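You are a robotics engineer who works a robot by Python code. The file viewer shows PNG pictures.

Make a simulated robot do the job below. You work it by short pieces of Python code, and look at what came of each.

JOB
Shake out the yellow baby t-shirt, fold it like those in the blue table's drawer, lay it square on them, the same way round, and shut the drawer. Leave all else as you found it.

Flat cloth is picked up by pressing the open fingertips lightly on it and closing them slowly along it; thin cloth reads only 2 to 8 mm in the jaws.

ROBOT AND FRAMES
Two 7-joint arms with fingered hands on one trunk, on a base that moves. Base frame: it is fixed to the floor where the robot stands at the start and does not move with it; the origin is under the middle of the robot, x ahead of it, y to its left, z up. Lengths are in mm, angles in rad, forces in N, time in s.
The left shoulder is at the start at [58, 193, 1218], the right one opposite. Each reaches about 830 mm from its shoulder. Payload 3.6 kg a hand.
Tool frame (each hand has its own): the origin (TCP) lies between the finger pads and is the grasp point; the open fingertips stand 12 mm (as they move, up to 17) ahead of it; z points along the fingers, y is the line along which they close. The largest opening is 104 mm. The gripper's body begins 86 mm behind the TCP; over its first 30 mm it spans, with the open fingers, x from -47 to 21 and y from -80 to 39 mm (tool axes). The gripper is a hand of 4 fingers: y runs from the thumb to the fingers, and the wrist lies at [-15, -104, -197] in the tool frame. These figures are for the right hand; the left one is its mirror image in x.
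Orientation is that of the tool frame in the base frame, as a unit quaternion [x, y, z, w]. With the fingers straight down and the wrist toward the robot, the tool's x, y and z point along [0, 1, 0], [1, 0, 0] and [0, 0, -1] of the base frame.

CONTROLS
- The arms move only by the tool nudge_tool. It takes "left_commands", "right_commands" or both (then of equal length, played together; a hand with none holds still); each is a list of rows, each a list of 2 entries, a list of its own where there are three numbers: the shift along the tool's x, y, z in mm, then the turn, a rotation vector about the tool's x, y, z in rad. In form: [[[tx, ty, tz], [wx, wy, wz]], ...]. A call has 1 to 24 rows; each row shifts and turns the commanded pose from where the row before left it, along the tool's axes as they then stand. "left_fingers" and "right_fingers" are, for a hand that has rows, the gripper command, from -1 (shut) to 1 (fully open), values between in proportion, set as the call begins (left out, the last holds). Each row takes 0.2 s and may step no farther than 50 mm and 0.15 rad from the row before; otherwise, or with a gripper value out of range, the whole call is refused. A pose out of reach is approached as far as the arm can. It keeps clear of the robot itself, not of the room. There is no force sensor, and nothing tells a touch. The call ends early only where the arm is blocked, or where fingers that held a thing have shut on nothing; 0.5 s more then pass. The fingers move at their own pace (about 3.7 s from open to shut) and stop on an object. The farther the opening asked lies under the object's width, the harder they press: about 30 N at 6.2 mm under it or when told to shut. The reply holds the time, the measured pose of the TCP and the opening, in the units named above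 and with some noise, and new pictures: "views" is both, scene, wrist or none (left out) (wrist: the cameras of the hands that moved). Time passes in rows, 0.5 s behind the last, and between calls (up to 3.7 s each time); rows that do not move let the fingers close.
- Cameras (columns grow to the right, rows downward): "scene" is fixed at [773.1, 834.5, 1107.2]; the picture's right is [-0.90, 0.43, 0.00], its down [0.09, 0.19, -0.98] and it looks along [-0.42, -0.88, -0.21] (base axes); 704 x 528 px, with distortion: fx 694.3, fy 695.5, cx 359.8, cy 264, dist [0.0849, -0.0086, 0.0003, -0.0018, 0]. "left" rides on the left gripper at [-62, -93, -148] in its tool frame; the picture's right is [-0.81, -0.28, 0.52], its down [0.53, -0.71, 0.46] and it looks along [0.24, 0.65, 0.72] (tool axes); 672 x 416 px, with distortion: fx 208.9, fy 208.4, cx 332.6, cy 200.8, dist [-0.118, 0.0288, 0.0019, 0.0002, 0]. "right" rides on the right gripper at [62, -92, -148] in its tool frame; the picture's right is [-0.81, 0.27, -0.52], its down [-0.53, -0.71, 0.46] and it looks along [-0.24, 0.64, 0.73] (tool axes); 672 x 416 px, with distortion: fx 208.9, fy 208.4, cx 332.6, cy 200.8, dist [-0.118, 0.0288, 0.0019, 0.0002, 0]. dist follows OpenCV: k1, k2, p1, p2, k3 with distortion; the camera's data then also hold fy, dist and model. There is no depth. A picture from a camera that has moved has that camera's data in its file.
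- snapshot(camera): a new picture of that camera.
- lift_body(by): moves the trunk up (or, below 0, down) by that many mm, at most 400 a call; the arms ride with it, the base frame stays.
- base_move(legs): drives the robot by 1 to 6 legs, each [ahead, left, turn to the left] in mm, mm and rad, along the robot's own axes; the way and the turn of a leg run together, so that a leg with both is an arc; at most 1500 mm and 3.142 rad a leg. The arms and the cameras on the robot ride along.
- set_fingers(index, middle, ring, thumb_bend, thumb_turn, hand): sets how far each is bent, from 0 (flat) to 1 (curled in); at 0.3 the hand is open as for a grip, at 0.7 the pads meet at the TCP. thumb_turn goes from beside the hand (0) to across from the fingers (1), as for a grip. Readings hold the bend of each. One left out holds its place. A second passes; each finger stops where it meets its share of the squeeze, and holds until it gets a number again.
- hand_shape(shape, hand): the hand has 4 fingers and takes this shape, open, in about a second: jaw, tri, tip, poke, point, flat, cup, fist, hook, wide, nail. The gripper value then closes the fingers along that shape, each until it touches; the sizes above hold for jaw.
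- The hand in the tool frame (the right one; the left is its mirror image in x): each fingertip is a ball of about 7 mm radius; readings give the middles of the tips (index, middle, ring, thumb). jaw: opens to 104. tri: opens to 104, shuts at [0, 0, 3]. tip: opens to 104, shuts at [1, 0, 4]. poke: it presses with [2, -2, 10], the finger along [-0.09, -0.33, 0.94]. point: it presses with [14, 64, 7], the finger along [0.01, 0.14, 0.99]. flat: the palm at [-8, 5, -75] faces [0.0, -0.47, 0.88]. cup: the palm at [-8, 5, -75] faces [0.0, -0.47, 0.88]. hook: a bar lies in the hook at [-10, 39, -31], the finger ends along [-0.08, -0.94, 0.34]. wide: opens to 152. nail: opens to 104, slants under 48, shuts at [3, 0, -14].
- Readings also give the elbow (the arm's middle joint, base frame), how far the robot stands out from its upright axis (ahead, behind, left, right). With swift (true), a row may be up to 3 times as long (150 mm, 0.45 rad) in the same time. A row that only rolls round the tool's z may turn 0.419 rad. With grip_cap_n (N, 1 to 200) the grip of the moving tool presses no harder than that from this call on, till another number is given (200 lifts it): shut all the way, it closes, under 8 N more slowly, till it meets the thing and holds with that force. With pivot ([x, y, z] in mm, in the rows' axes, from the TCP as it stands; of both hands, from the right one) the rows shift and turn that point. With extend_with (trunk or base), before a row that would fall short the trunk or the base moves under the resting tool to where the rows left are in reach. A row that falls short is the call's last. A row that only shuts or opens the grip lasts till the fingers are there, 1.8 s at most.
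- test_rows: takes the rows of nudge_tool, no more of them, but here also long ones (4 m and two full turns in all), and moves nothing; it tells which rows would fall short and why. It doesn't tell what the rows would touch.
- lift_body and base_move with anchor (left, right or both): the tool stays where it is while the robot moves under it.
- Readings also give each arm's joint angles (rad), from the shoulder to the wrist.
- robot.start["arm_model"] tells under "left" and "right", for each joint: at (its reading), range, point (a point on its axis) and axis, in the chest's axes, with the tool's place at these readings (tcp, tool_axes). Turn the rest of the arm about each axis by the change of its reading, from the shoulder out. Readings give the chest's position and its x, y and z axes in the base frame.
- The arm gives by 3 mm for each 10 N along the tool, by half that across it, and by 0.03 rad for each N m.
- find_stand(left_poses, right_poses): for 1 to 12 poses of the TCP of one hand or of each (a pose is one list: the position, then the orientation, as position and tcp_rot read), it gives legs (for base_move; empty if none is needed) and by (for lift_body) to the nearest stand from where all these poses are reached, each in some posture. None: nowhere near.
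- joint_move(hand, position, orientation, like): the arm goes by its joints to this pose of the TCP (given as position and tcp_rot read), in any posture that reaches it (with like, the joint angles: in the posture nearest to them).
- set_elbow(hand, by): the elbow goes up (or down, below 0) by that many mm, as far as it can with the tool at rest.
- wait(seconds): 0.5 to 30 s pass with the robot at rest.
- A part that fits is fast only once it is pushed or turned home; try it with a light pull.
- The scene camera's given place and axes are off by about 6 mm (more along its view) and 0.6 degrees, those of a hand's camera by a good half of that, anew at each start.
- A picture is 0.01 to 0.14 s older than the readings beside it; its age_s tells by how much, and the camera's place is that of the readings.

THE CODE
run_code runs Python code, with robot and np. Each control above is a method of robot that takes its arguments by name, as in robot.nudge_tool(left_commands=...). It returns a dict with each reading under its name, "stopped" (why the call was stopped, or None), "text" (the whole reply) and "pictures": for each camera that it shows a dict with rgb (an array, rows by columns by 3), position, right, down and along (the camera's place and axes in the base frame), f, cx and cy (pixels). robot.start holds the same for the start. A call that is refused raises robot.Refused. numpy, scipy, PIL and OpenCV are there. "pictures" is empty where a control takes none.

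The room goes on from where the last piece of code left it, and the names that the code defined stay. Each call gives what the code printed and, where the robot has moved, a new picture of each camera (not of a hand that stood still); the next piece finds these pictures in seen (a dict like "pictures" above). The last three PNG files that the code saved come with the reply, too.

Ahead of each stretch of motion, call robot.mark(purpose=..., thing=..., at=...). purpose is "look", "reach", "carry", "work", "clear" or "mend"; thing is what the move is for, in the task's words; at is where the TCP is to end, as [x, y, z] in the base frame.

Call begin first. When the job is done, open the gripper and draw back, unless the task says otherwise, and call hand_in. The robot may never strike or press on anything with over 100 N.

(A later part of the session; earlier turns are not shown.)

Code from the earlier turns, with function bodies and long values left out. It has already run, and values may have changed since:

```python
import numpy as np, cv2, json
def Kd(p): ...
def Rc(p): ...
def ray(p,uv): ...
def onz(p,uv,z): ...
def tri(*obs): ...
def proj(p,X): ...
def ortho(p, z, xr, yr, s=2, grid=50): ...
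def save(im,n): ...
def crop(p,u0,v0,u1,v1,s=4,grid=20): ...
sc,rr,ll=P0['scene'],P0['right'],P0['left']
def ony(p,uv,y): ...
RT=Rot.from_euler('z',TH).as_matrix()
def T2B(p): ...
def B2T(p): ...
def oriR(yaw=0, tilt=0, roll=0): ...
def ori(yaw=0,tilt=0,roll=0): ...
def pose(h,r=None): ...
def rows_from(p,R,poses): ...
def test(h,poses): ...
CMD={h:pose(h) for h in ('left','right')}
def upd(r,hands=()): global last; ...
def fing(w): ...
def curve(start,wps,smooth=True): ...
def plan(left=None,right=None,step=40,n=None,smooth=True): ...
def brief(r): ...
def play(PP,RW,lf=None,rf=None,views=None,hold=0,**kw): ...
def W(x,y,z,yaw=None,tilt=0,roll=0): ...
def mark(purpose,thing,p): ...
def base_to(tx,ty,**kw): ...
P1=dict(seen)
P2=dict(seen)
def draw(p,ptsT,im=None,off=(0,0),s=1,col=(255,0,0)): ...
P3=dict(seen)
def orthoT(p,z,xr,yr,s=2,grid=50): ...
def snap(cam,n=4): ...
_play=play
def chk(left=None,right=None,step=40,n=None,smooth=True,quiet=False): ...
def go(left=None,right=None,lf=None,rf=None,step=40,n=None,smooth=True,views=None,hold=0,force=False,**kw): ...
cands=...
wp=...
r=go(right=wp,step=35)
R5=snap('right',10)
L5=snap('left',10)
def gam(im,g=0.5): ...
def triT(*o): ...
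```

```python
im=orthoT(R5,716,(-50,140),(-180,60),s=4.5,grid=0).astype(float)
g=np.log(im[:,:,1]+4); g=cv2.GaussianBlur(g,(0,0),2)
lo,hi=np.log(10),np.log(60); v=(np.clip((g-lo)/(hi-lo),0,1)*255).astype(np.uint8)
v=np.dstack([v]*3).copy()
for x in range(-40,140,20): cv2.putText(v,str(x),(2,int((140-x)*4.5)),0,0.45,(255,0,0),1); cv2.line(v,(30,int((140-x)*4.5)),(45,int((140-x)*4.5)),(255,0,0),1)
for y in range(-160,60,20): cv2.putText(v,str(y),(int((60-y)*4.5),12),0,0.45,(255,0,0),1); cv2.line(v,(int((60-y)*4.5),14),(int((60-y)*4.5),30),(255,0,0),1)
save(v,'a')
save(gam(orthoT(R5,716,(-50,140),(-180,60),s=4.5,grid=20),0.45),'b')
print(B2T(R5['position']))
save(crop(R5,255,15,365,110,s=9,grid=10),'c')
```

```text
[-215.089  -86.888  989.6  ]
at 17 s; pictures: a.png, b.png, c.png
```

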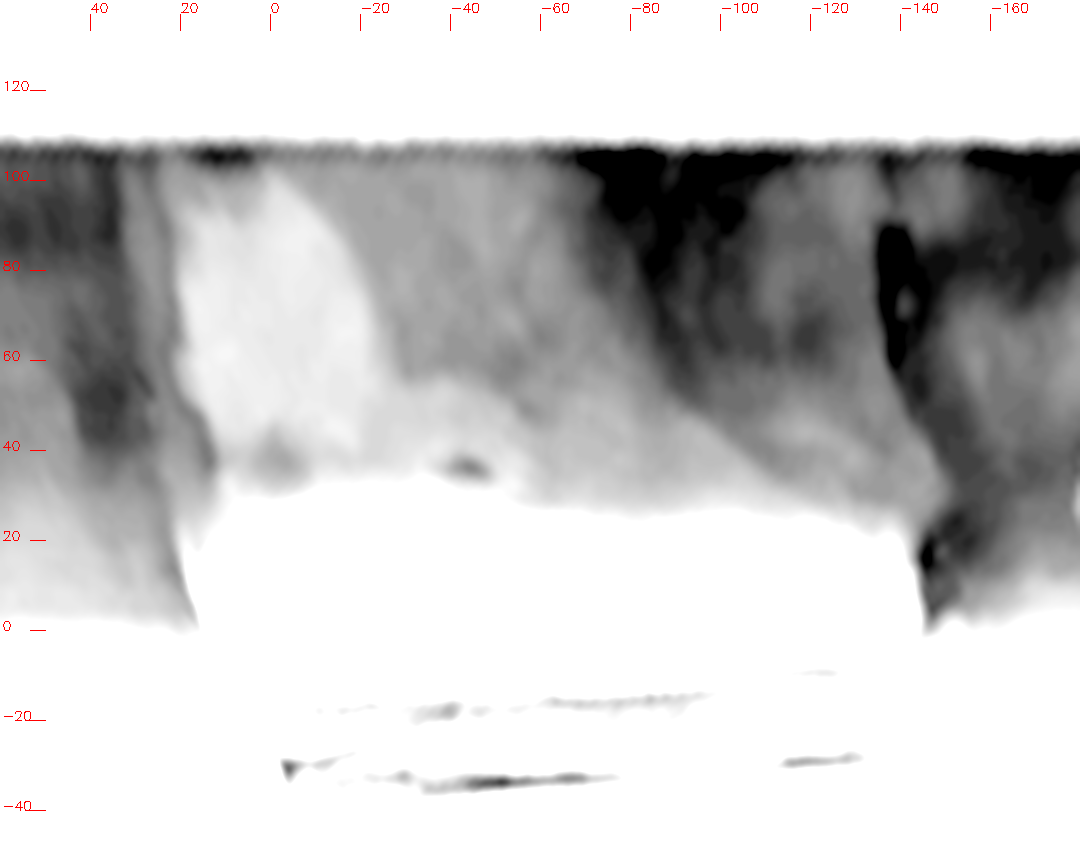

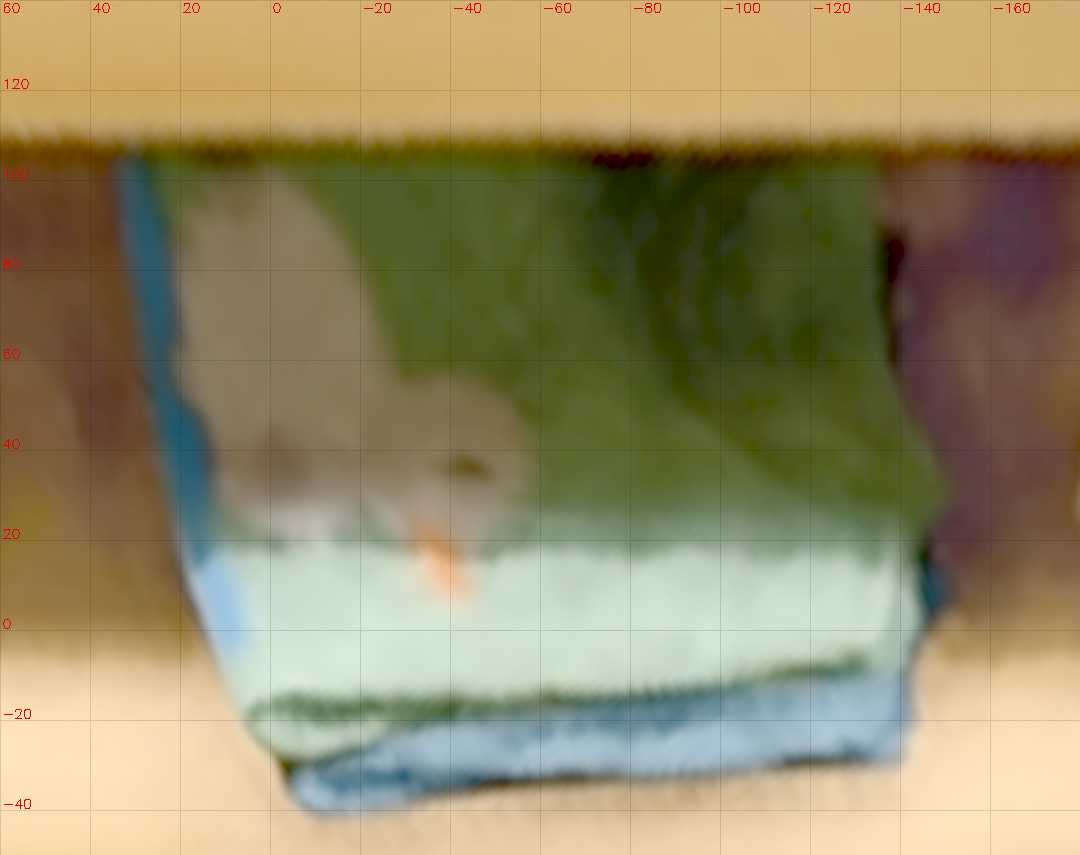

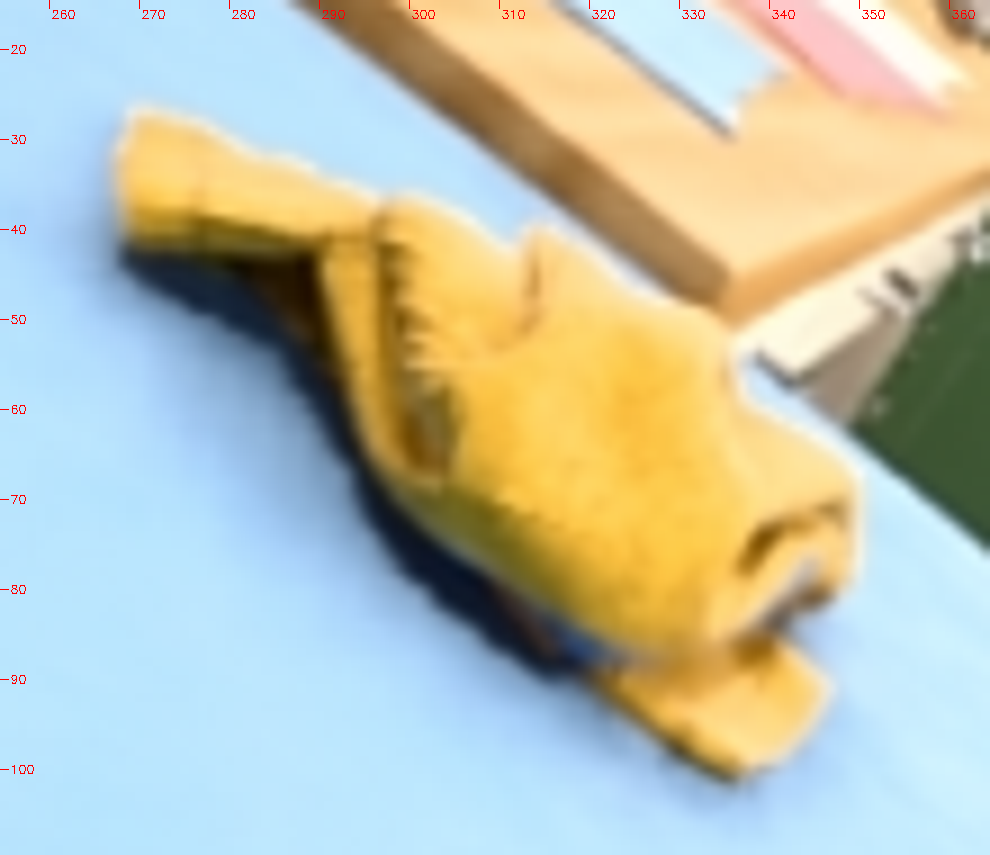

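```python
a=orthoT(ll,0,(-700,1100),(-1500,400),s=0.55,grid=100)
b=orthoT(rr,0,(-700,1100),(-1500,400),s=0.55,grid=100)
c=orthoT(sc,0,(-1700,700),(-2000,400),s=0.42,grid=200)
save(a,'a');save(b,'b');save(c,'c')
```

```text
at 17 s; pictures: a.png, b.png, c.png
```

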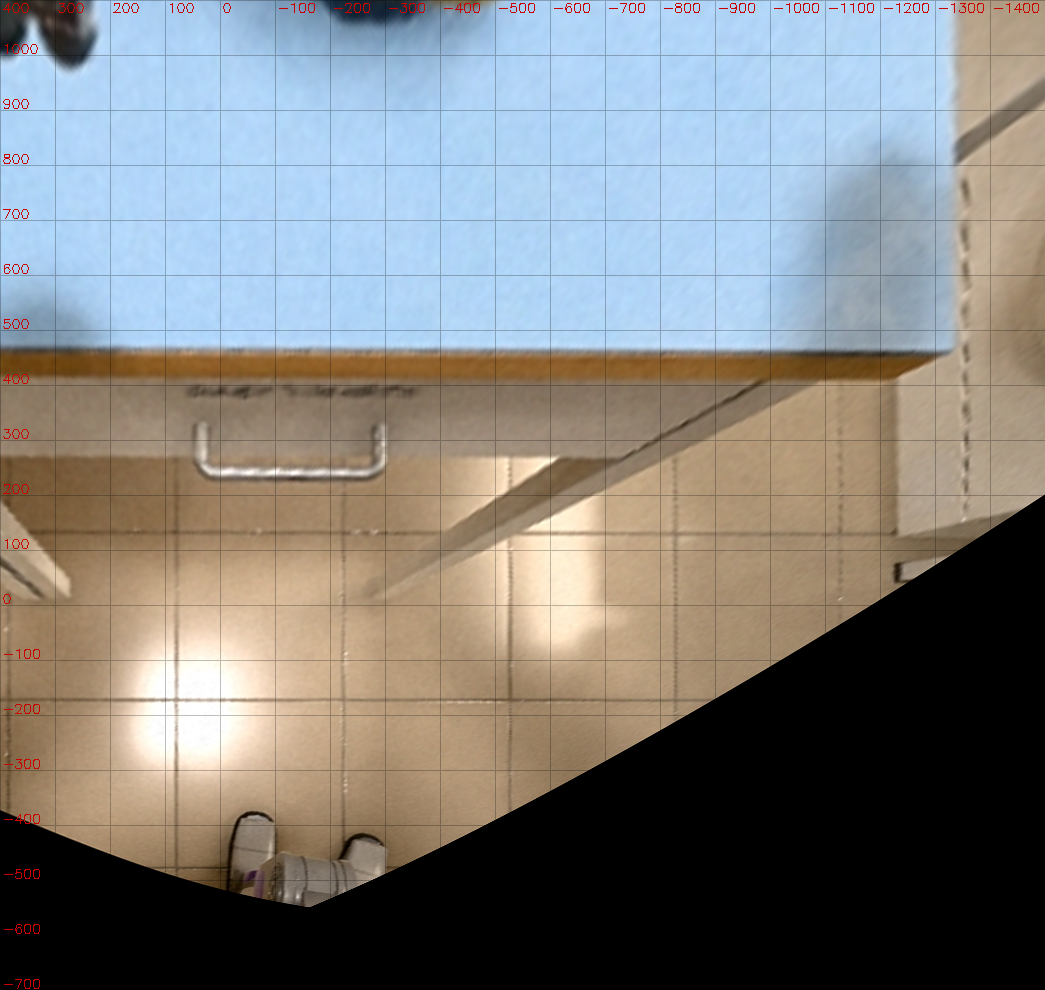

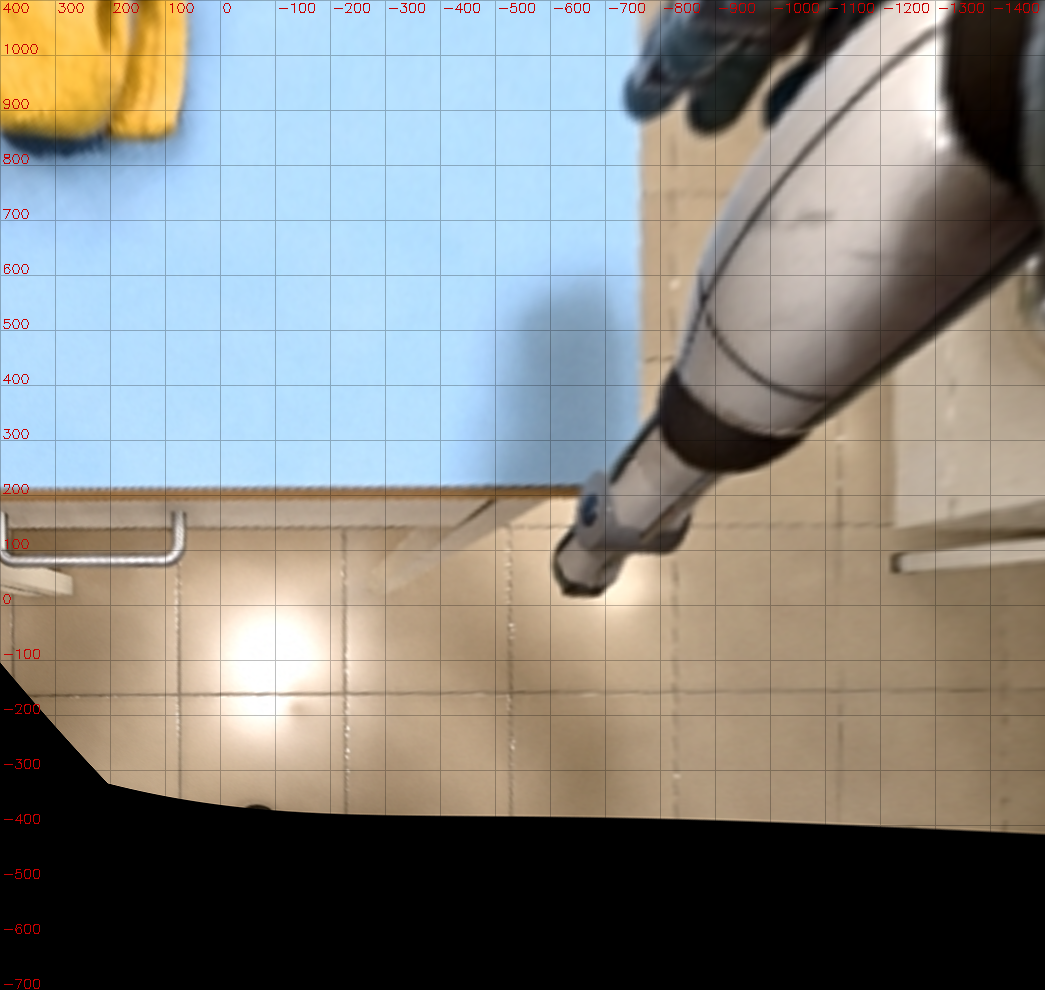

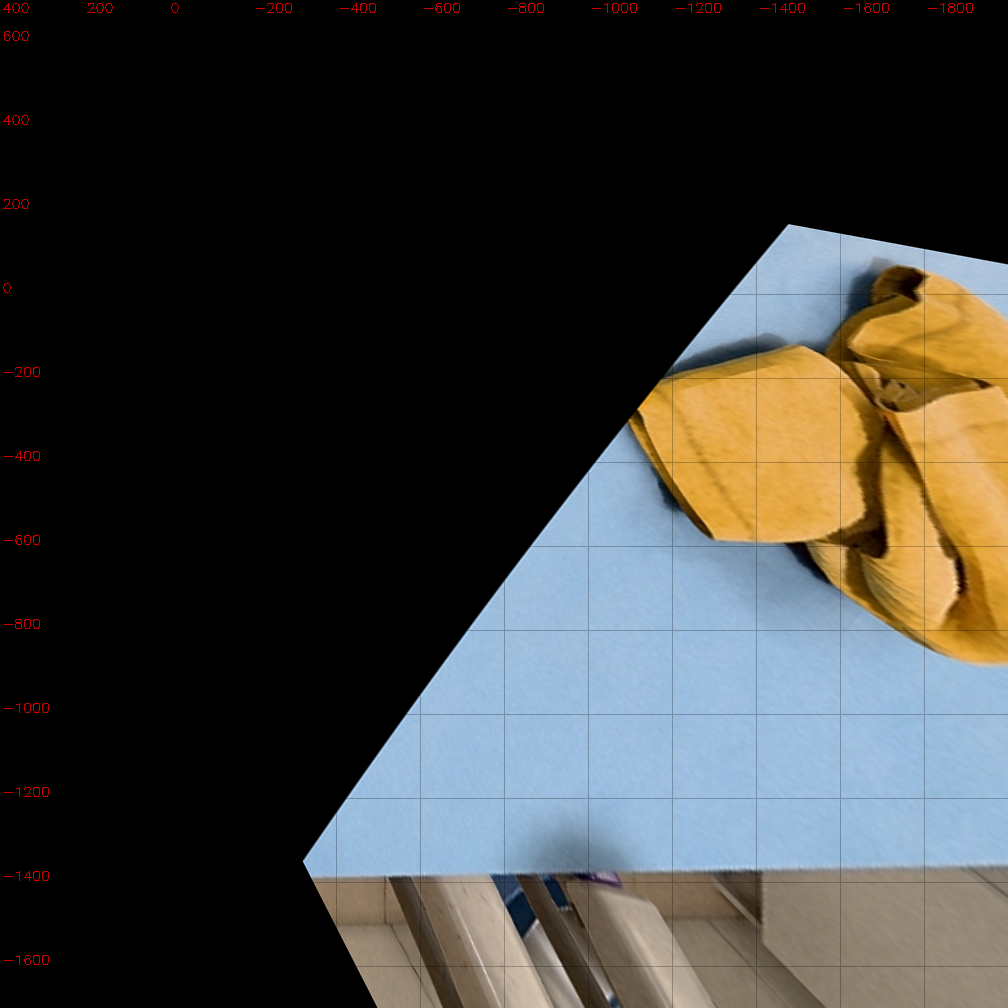

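```python
def onzT(p,uv,z): return B2T(onz(p,uv,z)).round(1)
print('bar now',onzT(L5,(622,249),724),onzT(L5,(655,242),724),onzT(R5,(118,372),724),onzT(R5,(60,362),724))
mark('reach',"drawer's handle",(-243,-4,724))
r=base_to(-625,0)
wp=[W(-285,-80,830,0,28),W(-275,-15,755,0,45)]
r=go(right=wp,step=35,views='wrist')
p=r['pictures']['right']; L6=snap('left')
bar=[(-243,y,724) for y in (50,30,0,-30,-62)]
save(draw(p,bar,crop(p,230,160,390,300,s=6,grid=10),(230,160),6),'a')
save(draw(L6,bar,crop(L6,480,110,660,260,s=6,grid=10),(480,110),6),'b')
```

```text
bar now [-244.    49.9  724. ] [-246.6   22.   724. ] [-241.4  -56.3  724. ] [-242.2  -20.2  724. ]
None [-178.0, 122.2, 0.205] [-629.404    0.853    0.   ]
t=20.5 stopped=None
 left: T[-282.6  346.5 1006.3] cmdT[-282.9  346.5 1006.5] w=103.7 rot.err=0.003 elbowT[-601.  436. 1024.]
 right: T[-275.   -13.9  755. ] cmdT[-275.  -15.  755.] w=33.9 rot.err=0.005 elbowT[-485. -296.  934.]
at 20 s; pictures: scene, right, left, a.png, b.png
```

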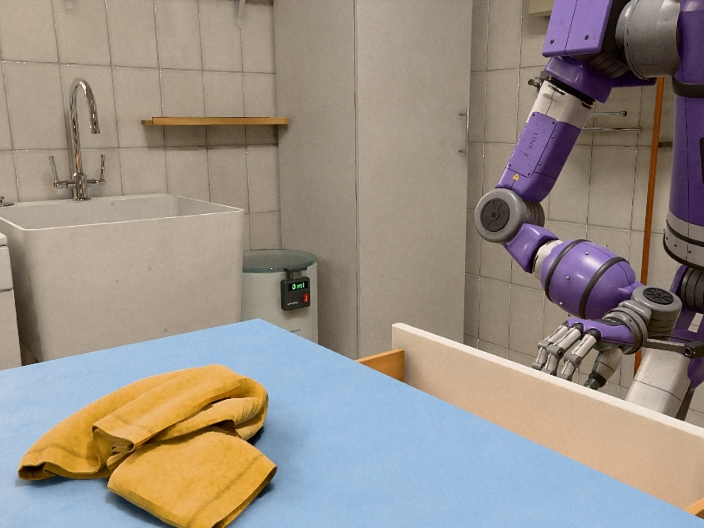

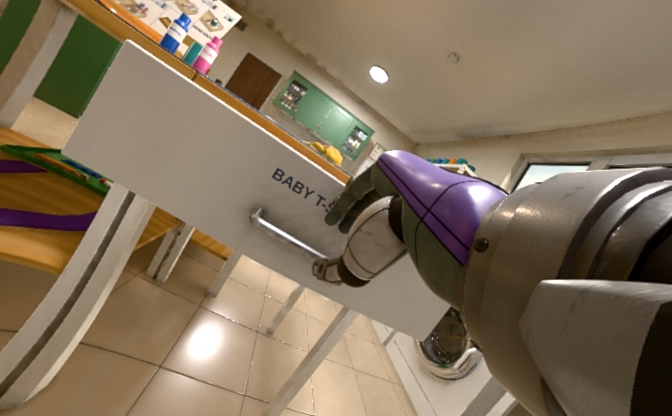

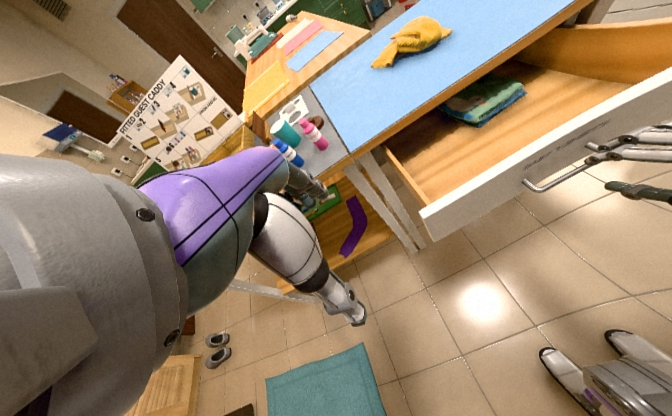

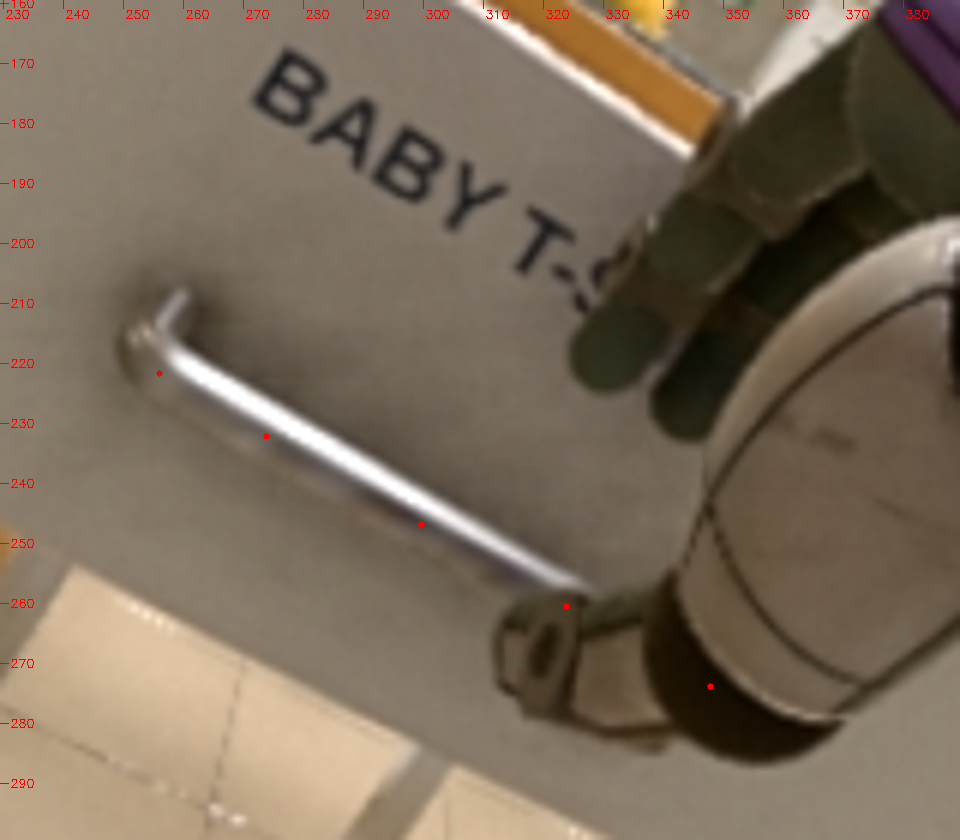

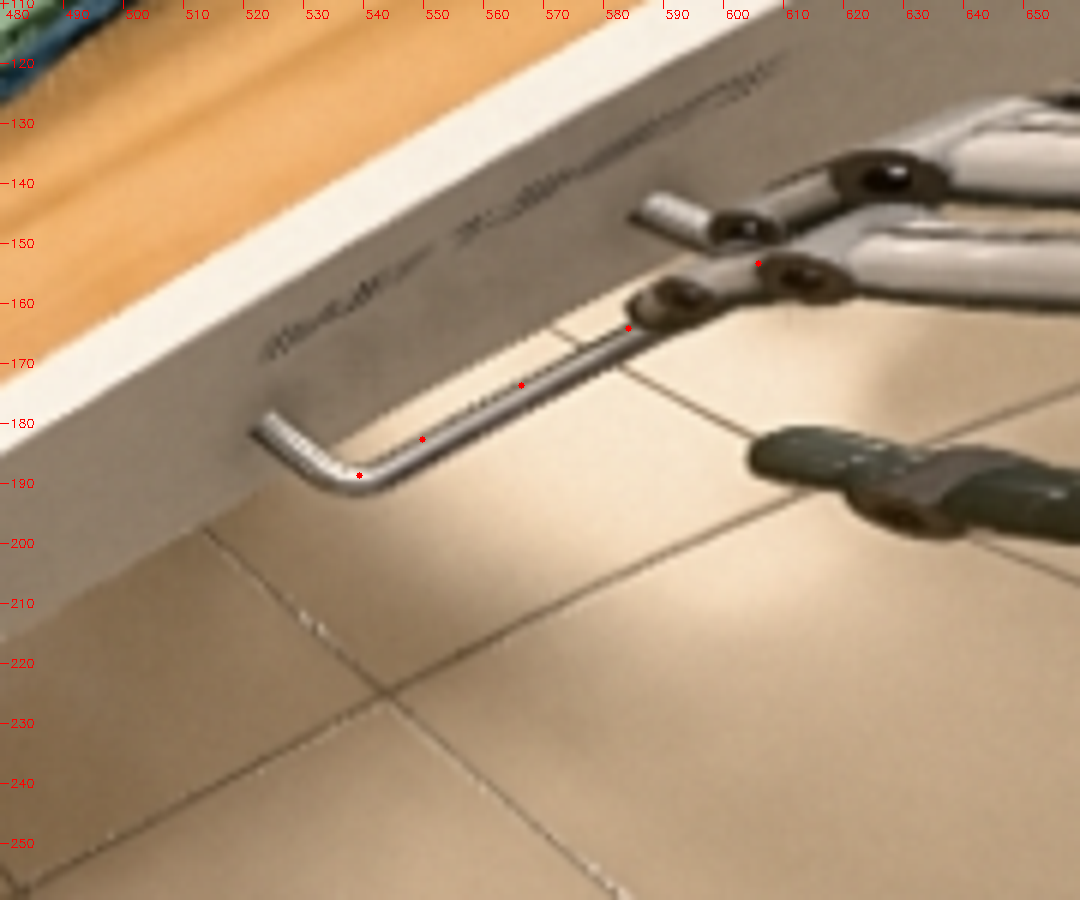

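```python
r=go(right=[W(-245,-4,723,0,45)],step=15)
r=go(right=[W(-244,-4,720,0,45)],rf=0,n=1,hold=2,grip_cap_n=14)
mark('work',"drawer",(-410,-4,719))
x=-244
for dx in (45,30,25,20,20,20,15):
    x-=dx
    r=go(right=[W(x,-4,719,0,45)],step=10)
    lag=B2T(pose('right')[0])[0]-x
    if lag>4.5 or r['right_grip_width']>8 or r['stopped']: print('stop: lag',lag); break
L7=snap('left')
save(orthoT(L7,716,(-420,100),(-300,300),s=1.8),'b')
```

```text
t=22.1 stopped=None
 left: T[-282.5  346.5 1006.2] cmdT[-282.9  346.5 1006.5] w=103.7 rot.err=0.003 elbowT[-601.  436. 1024.]
 right: T[-245.1   -3.7  722.1] cmdT[-245.   -4.  723.] w=33.9 rot.err=0.002 elbowT[-476. -271.  929.]
t=23.2 stopped=None
 left: T[-282.4  346.5 1006.3] cmdT[-282.9  346.5 1006.5] w=103.7 rot.err=0.003 elbowT[-601.  436. 1024.]
 right: T[-243.3   -3.7  719.8] cmdT[-244.   -4.  720.] w=8.2 rot.err=0.004 elbowT[-476. -270.  929.]
t=24.7 stopped=None
 left: T[-282.3  346.2 1006. ] cmdT[-282.9  346.5 1006.5] w=103.7 rot.err=0.003 elbowT[-601.  436. 1024.]
 right: T[-288.2   -3.5  716.9] cmdT[-289.   -4.  719.] w=3.5 rot.err=0.002 elbowT[-495. -272.  924.]
t=25.9 stopped=None
 left: T[-282.1  346.3 1006.2] cmdT[-282.9  346.5 1006.5] w=103.7 rot.err=0.003 elbowT[-601.  436. 1024.]
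 right: T[-317.4   -3.5  716.8] cmdT[-319.   -4.  719.] w=3.5 rot.err=0.002 elbowT[-511. -273.  920.]
t=27.0 stopped=None
 left: T[-279.6  346.5 1005. ] cmdT[-282.9  346.5 1006.5] w=103.7 rot.err=0.006 elbowT[-601.  436. 1024.]
 right: T[-327.3   -4.2  715.4] cmdT[-344.   -4.  719.] w=2.7 rot.err=0.004 elbowT[-519. -273.  919.]
OFF right t: 27.0
left_position: [94.4, 531.6, 1005.0]
left_tcp_rot: [0.632, 0.775, -0.002, -0.003]
left_grip_width: 103.7
left_shape: jaw
left_bend: [0.3, 0.3, 0.3, 0.3, 0.97]
left_fingertips: [[-5.6, 58.0, 3.0], [11.0, 59.4, 3.8], [27.8, 59.8, 0.1], [-0.9, -59.0, 1.5]]
left_joint angles: [0.127, 0.836, 0.667, 2.491, 1.016, -1.679, 0.346]
left_elbow: [-238.0, 554.0, 1024.0]
right_position: [118.9, 178.5, 7
stop: lag 16.74388540264954
at 27 s; pictures: scene, right, b.png
```

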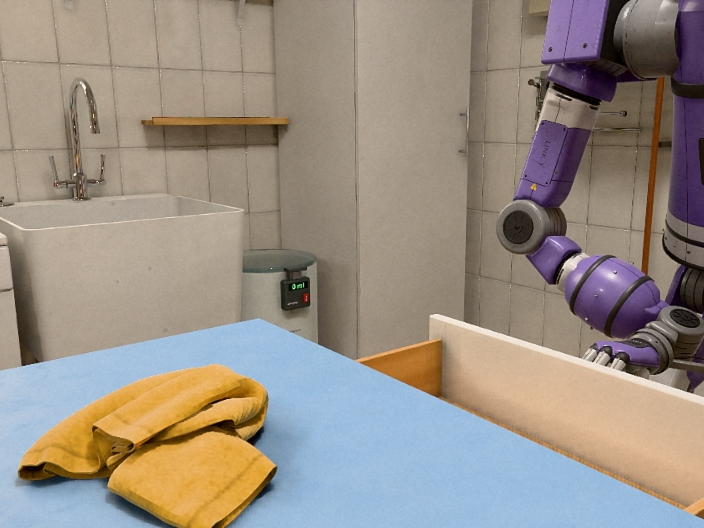

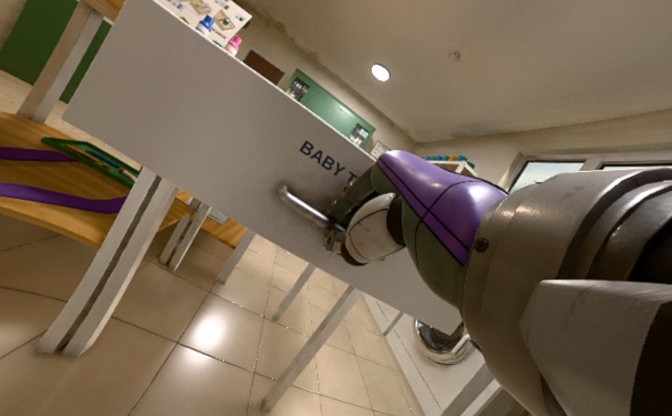

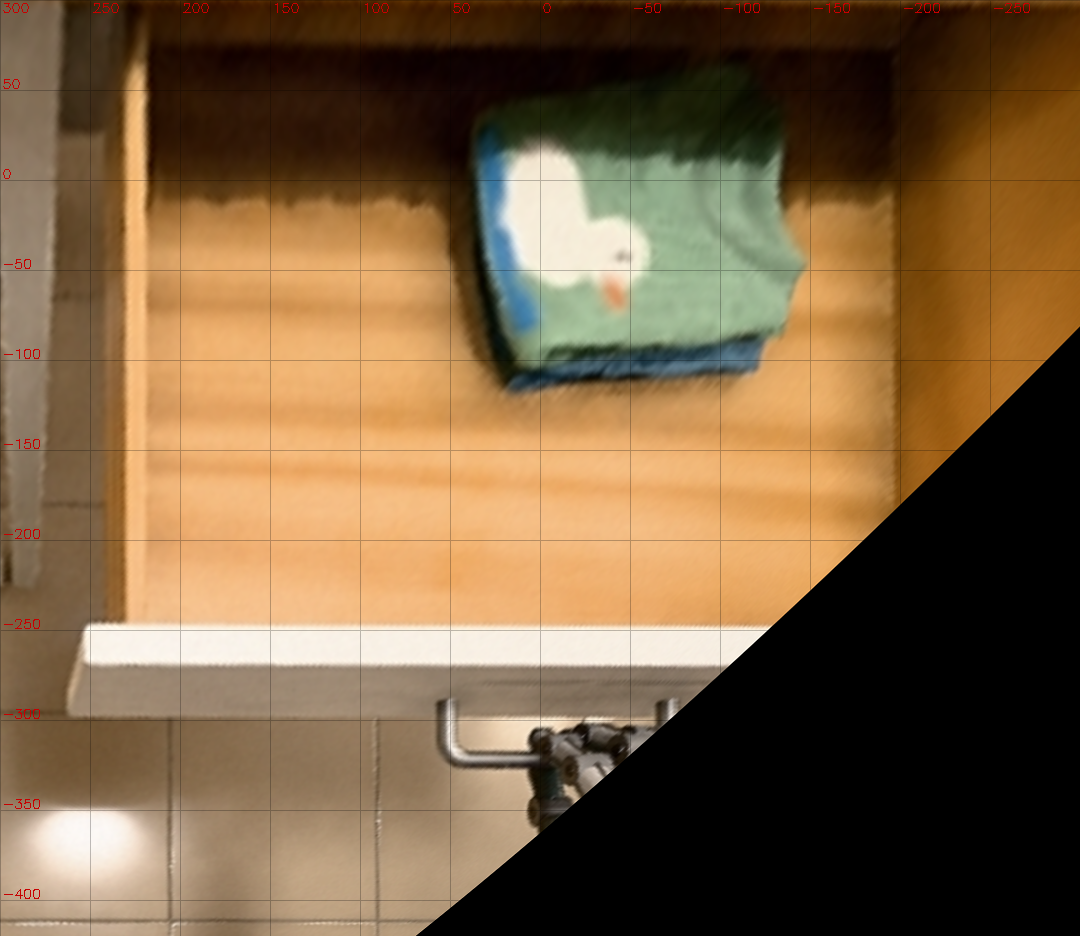

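```python
CMD['right']=W(-344,-4,719,0,45)
mark('clear',"drawer's handle",(-322,-4,723))
r=go(right=[W(-327,-4,719,0,45)],n=1,force=True)
L7=snap('left',10)
save(gam(orthoT(L7,716,(-140,100),(-200,80),s=3.8,grid=20),0.55),'a')
save(gam(crop(L7,440,60,570,170,s=8,grid=10),0.6),'b')
```

```text
t=27.7 stopped=None
 left: T[-281.8  346.3 1005.9] cmdT[-282.9  346.5 1006.5] w=103.7 rot.err=0.003 elbowT[-601.  436. 1024.]
 right: T[-322.2   -3.9  716.6] cmdT[-327.   -4.  719.] w=3.9 rot.err=0.006 elbowT[-512. -273.  920.]
at 28 s; pictures: scene, right, a.png, b.png
```

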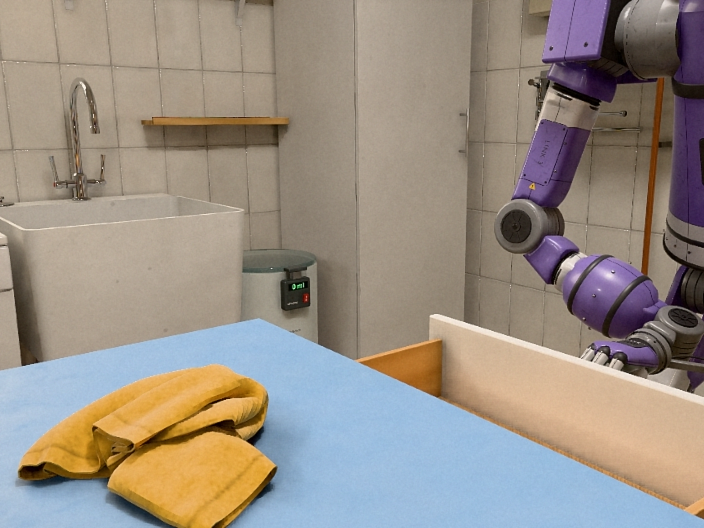

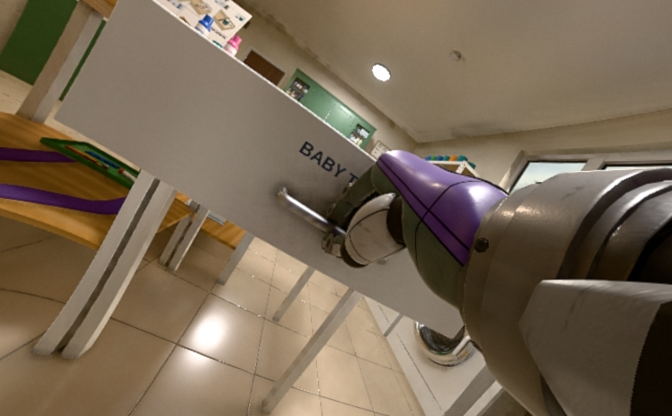

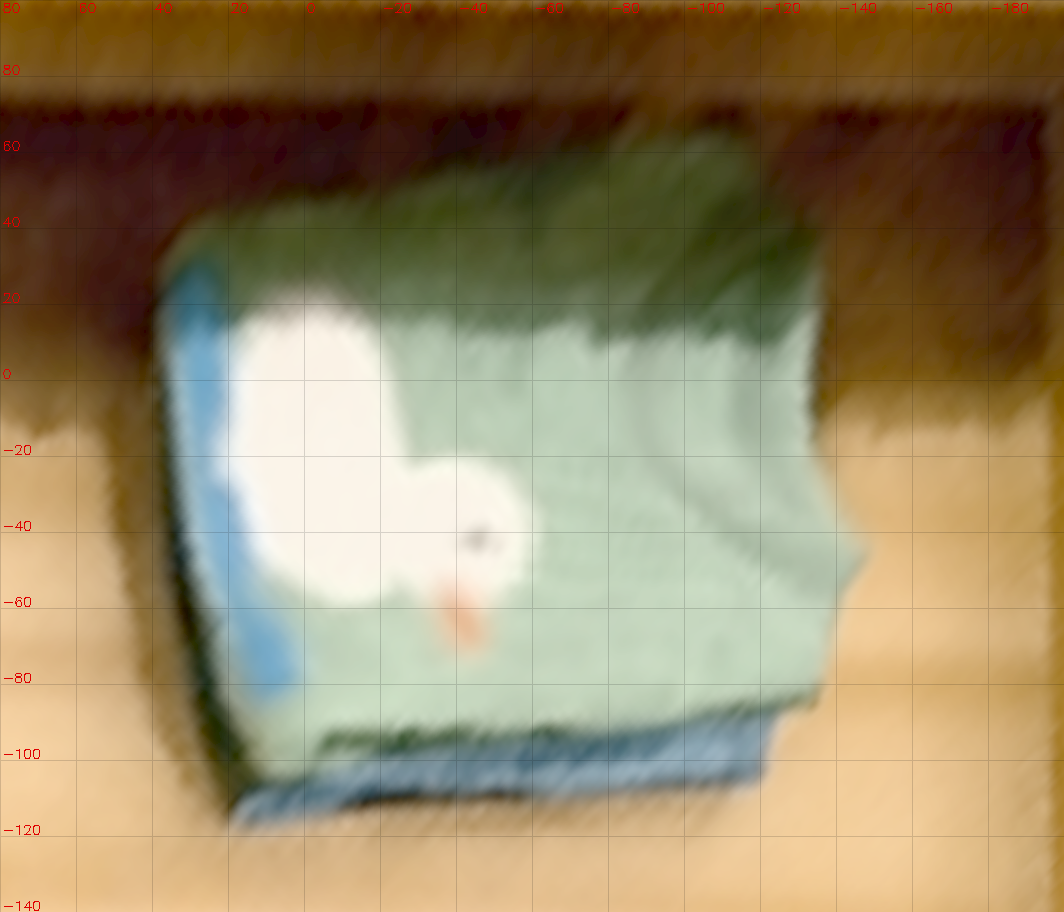

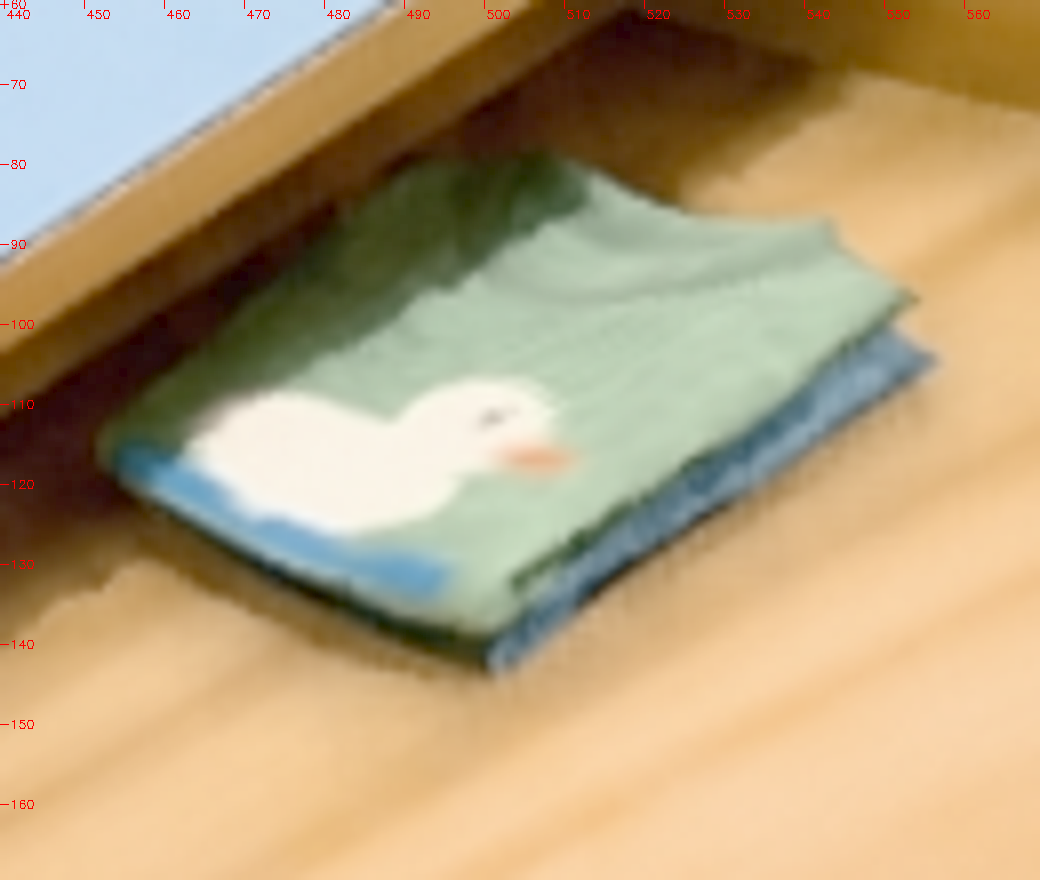

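```python
def onxT(p,uv,x):
    o,v=ray(p,uv); o=B2T(o); v=v@RT; return (o+v*(x-o[0])/v[0]).round(1)
def edge_scan(p,us,v0,v1):
    out=[]
    for u in us:
        col=p['rgb'][v0:v1,u].astype(float); d=col[:,2]-col[:,0]
        k=[i for i in range(len(d)-1) if d[i]>0>=d[i+1]]
        if k: i=k[-1]; out.append((u,v0+i+d[i]/(d[i]-d[i+1])))
    return out
for nm,p,us,v0,v1 in [('P2',P2['right'],(220,260,300,330),40,180),('P3',P3['right'],(260,300,340,380),0,150),('R5',R5,(180,220,260,300),40,200),('P1',P1['right'],(160,200,240,280),150,300),('rr',rr,(60,140,220),150,300)]:
    print(nm,B2T(p['position']).round(),[onzT(p,uv,840) if nm in('P1','rr') else onxT(p,uv,0) for uv in edge_scan(p,us,v0,v1)])
save(orthoT(rr,848,(140,420),(-140,160),s=3.4,grid=20),'a'); save(orthoT(ll,848,(140,420),(-140,160),s=3.4,grid=20),'b')
save(orthoT(sc,848,(140,420),(-140,160),s=3.4,grid=20),'c')
```

```text
P2 [-240.   55.  801.] [array([  0. , 174.2, 834.2]), array([  0. , 124.5, 834.3]), array([  0. ,  73.1, 834.4]), array([  0. ,  32.6, 834.5])]
P3 [-185.   58.  757.] [array([  0. , 146.2, 832.5]), array([  0. , 106.7, 832.4]), array([  0. ,  65.1, 832.3]), array([  0. ,  20.1, 832.3])]
R5 [-215.  -87.  990.] [array([  0. ,  84.7, 835.5]), array([  0. ,  -5.9, 653.8]), array([  0. , -67.9, 710.8]), array([  0. , -80.1, 835.3])]
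P1 [-109.   86. 1146.] [array([ -0.2, 215.2, 840. ]), array([ -0. , 154.3, 840. ]), array([  0.3,  91.6, 840. ]), array([  0.9,  25.5, 840. ])]
rr [ -78. -147. 1146.] [array([ -0.8,  28.7, 840. ]), array([ -0.3, -48.1, 840. ]), array([   0.1, -146.7,  840. ])]
at 28 s; pictures: a.png, b.png, c.png
```

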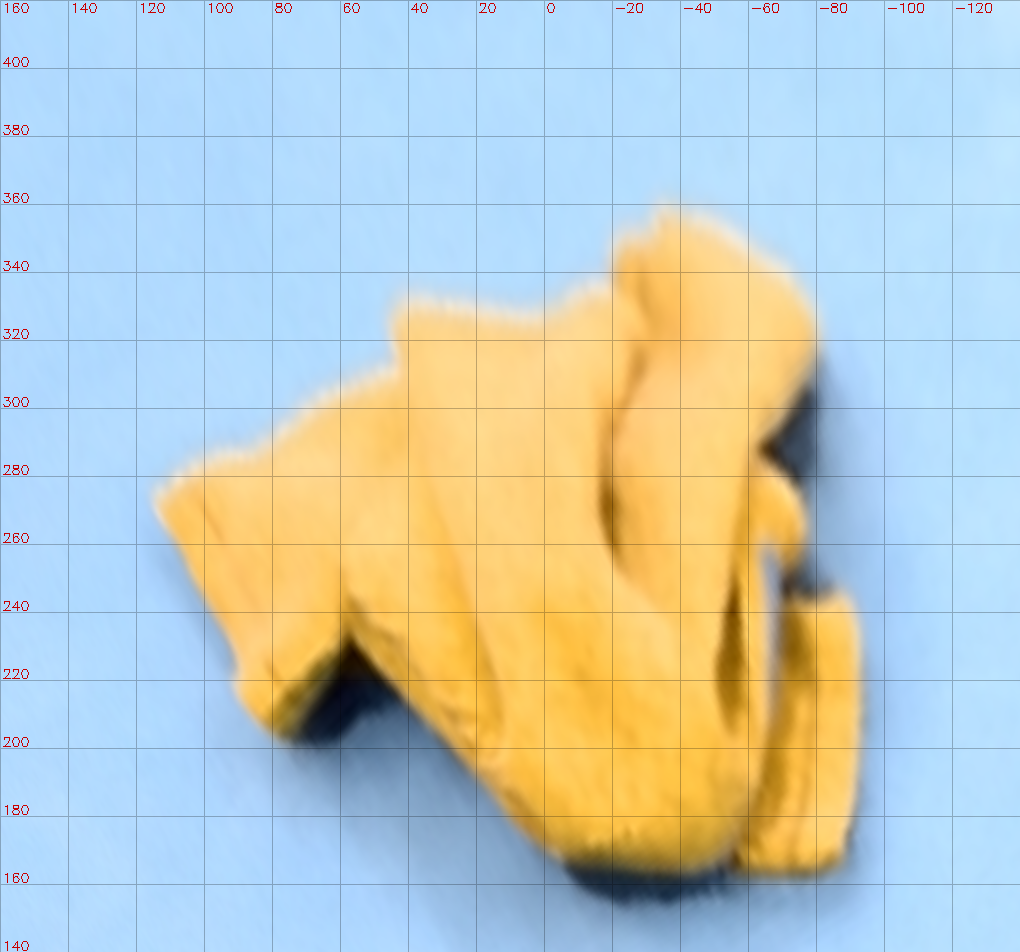

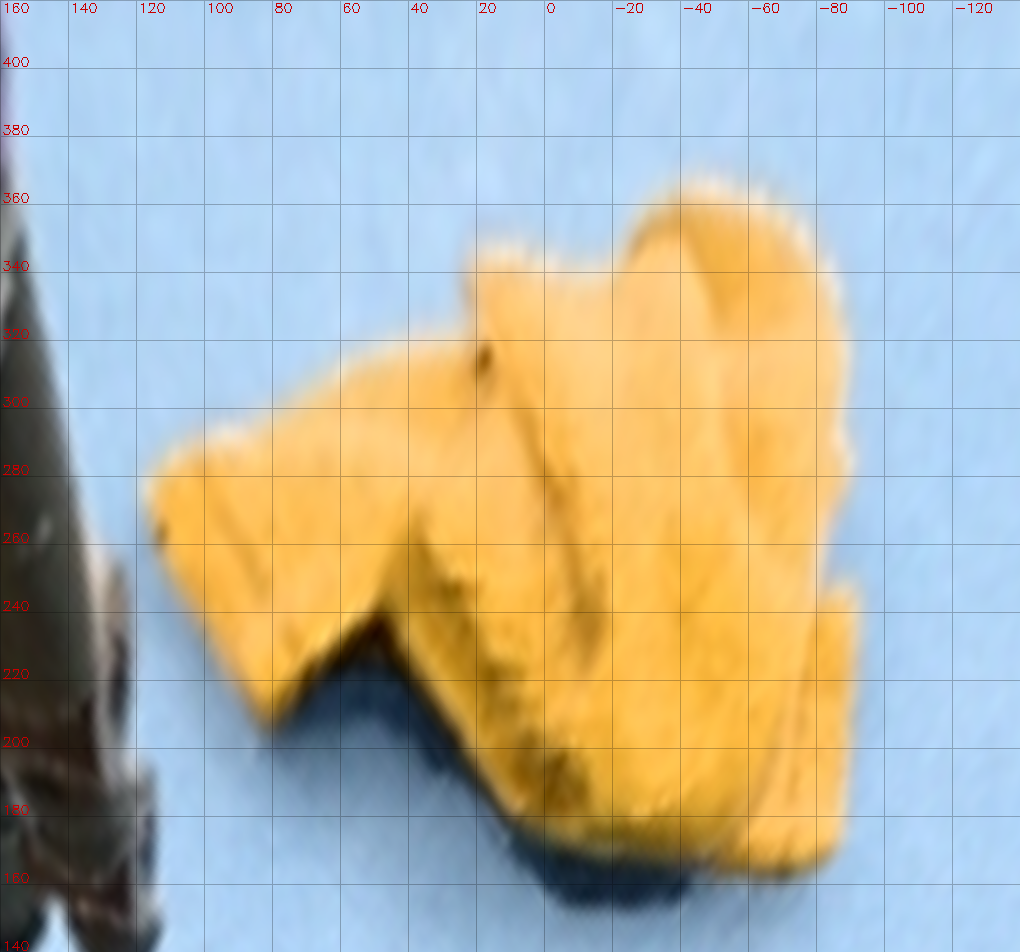

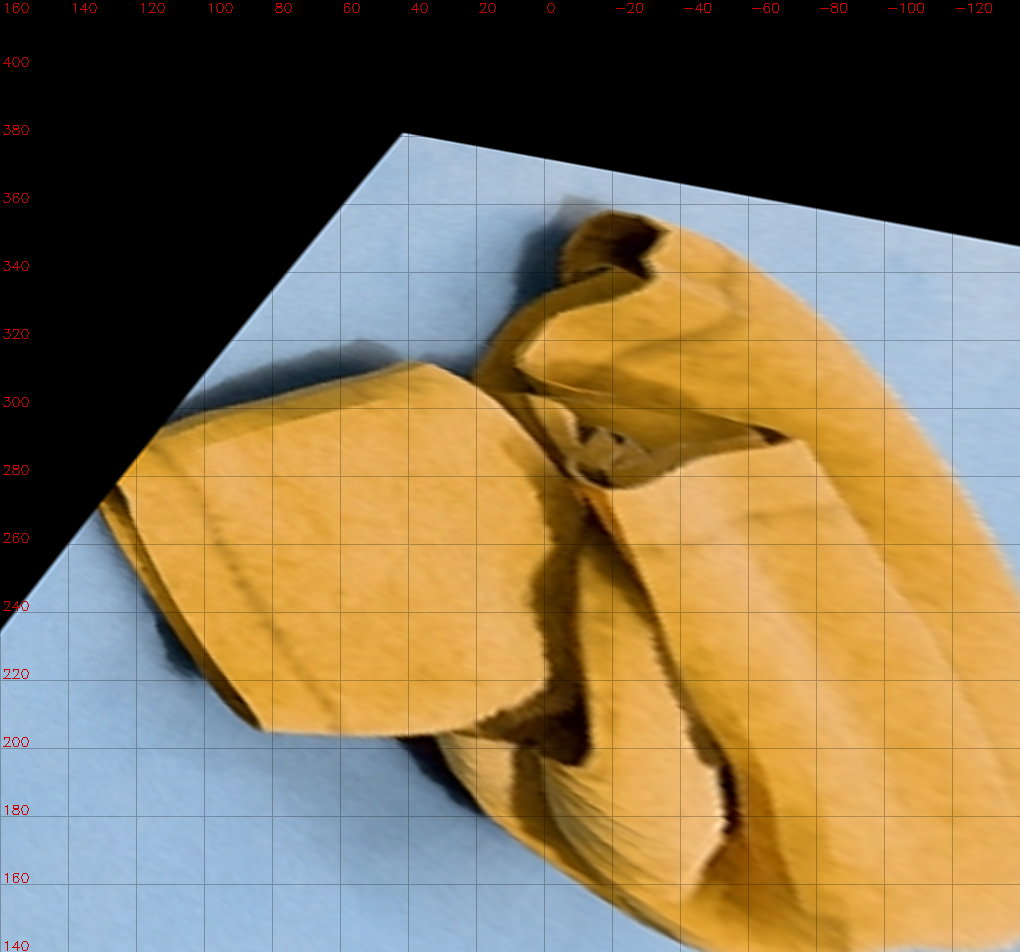

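```python
ZT=835.5
def go(left=None,right=None,lf=None,rf=None,step=40,n=None,smooth=True,views=None,hold=0,force=False,**kw):
    if not force and not chk(left,right,step,n,smooth,True): raise RuntimeError('path would fall short; nothing moved')
    PP,RW=plan(left,right,step,n,smooth); r=_play(PP,RW,lf,rf,views,hold,**kw)
    for h in RW:
        if np.linalg.norm(pose(h,r)[0]-CMD[h][0])>12 or 'short' in r['text']: print('OFF',h,r['text'][-500:])
    return r
print('pink',triT((P1['right'],(92,44)),(P1['left'],(313,152))),onzT(P1['right'],(118,108),836),'blue',onzT(P1['right'],(58,74),836),'teal',onzT(P1['right'],(132,60),836))
r=go(right=[W(-322,-4,723,0,45)],rf=34,n=2,hold=3,grip_cap_n=200)
mark('reach',"yellow t-shirt",(-10,-110,935))
wp=[W(-350,-15,760,0,45),W(-335,-55,845,0,38),W(-200,-110,935,0,15)]
r=go(right=wp,rf=56,step=40)
r=base_to(-440,0)
brief(r)
```

```text
pink (array([ 81.8, 356.8, 930.5]), [0.6, 0.6]) [ 85.2 360.4 836. ] blue [ 83.5 435.1 836. ] teal [186.8 434.2 836. ]
t=29.2 stopped=None
 left: T[-282.5  346.3 1006.2] cmdT[-282.9  346.5 1006.5] w=103.7 rot.err=0.003 elbowT[-601.  436. 1024.]
 right: T[-322.    -2.7  722.2] cmdT[-322.   -4.  723.] w=33.5 rot.err=0.003 elbowT[-512. -274.  920.]
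8 rows: ['right hand would fall short: row 6, 7, 8 (row 6: joint 4 at its end (1 is at the shoulder); short by 31.0 mm and 0.07 rad; another posture of the arm reaches the last pose; with extend_with the robot looks for a place from which the rows are in reach)']
Traceback (most recent call last):
  File "code23", line 13, in <module>
    r=go(right=wp,rf=56,step=40)
  File "code23", line 4, in go
    if not force and not chk(left,right,step,n,smooth,True): raise RuntimeError('path would fall short; nothing moved')
                                                             ^^^^^^^^^^^^^^^^^^^^^^^^^^^^^^^^^^^^^^^^^^^^^^^^^^^^^^^^^^
RuntimeError: path would fall short; nothing moved
at 29 s; pictures: scene, right
```

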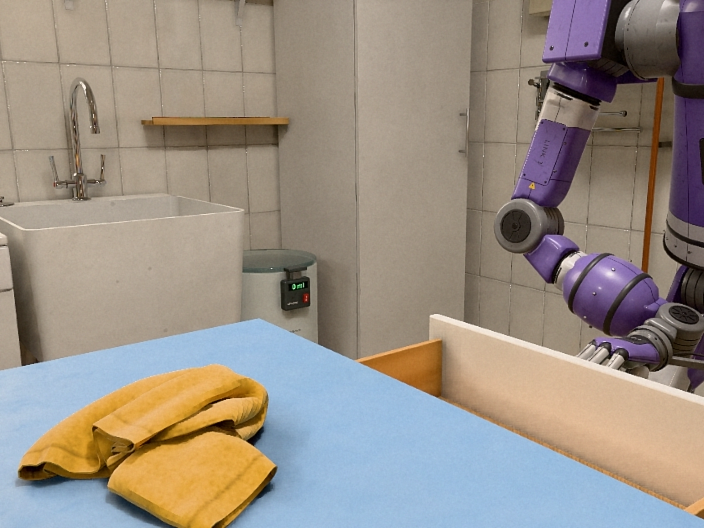

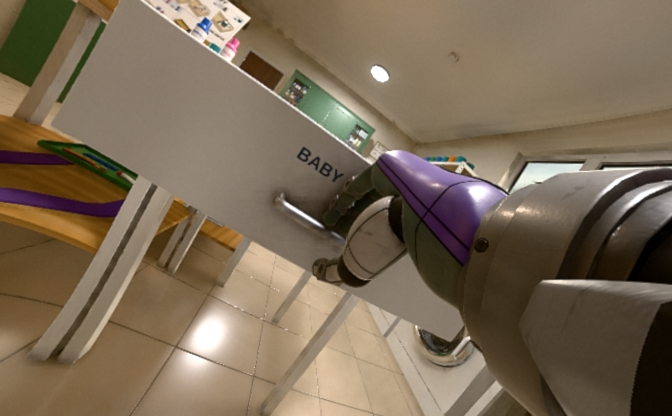

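```python
cands=[[W(-350,-15,760,0,45),W(-330,-40,840,0,36),W(-220,-70,880,0,20),W(-130,-90,920,0,10)],
       [W(-350,-15,760,0,45),W(-330,-30,840,0,36),W(-220,-40,870,0,20),W(-120,-70,910,0,10)]]
for wp in cands:
    if chk(right=wp): break
else: raise RuntimeError
mark('reach',"yellow t-shirt",(60,-90,920))
r=go(right=wp,rf=56,step=42)
R8=snap('right',6)
r=base_to(-440,0)
brief(r)
save(gam(orthoT(R8,716,(-140,100),(-200,80),s=3.8,grid=20),0.6),'a')
```

```text
10 rows: ['every row is in reach']
t=31.7 stopped=None
 left: T[-282.7  346.3 1006.2] cmdT[-282.9  346.5 1006.5] w=103.7 rot.err=0.003 elbowT[-601.  436. 1024.]
 right: T[-130.6  -89.4  919.5] cmdT[-130.  -90.  920.] w=53.8 rot.err=0.003 elbowT[-376. -367. 1042.]
None [10.4, 164.2, 0.206] [-436.402    3.775    0.   ]
t=33.6 stopped=None
 left: T[ -90.   347.2 1006. ] cmdT[ -90.   347.2 1006. ] w=103.7 rot.err=0.000 elbowT[-408.  438. 1024.]
 right: T[ 61.2 -89.  919.2] cmdT[ 61.2 -89.  919.2] w=53.8 rot.err=0.000 elbowT[-186. -366. 1042.]
at 34 s; pictures: scene, right, left, a.png
```

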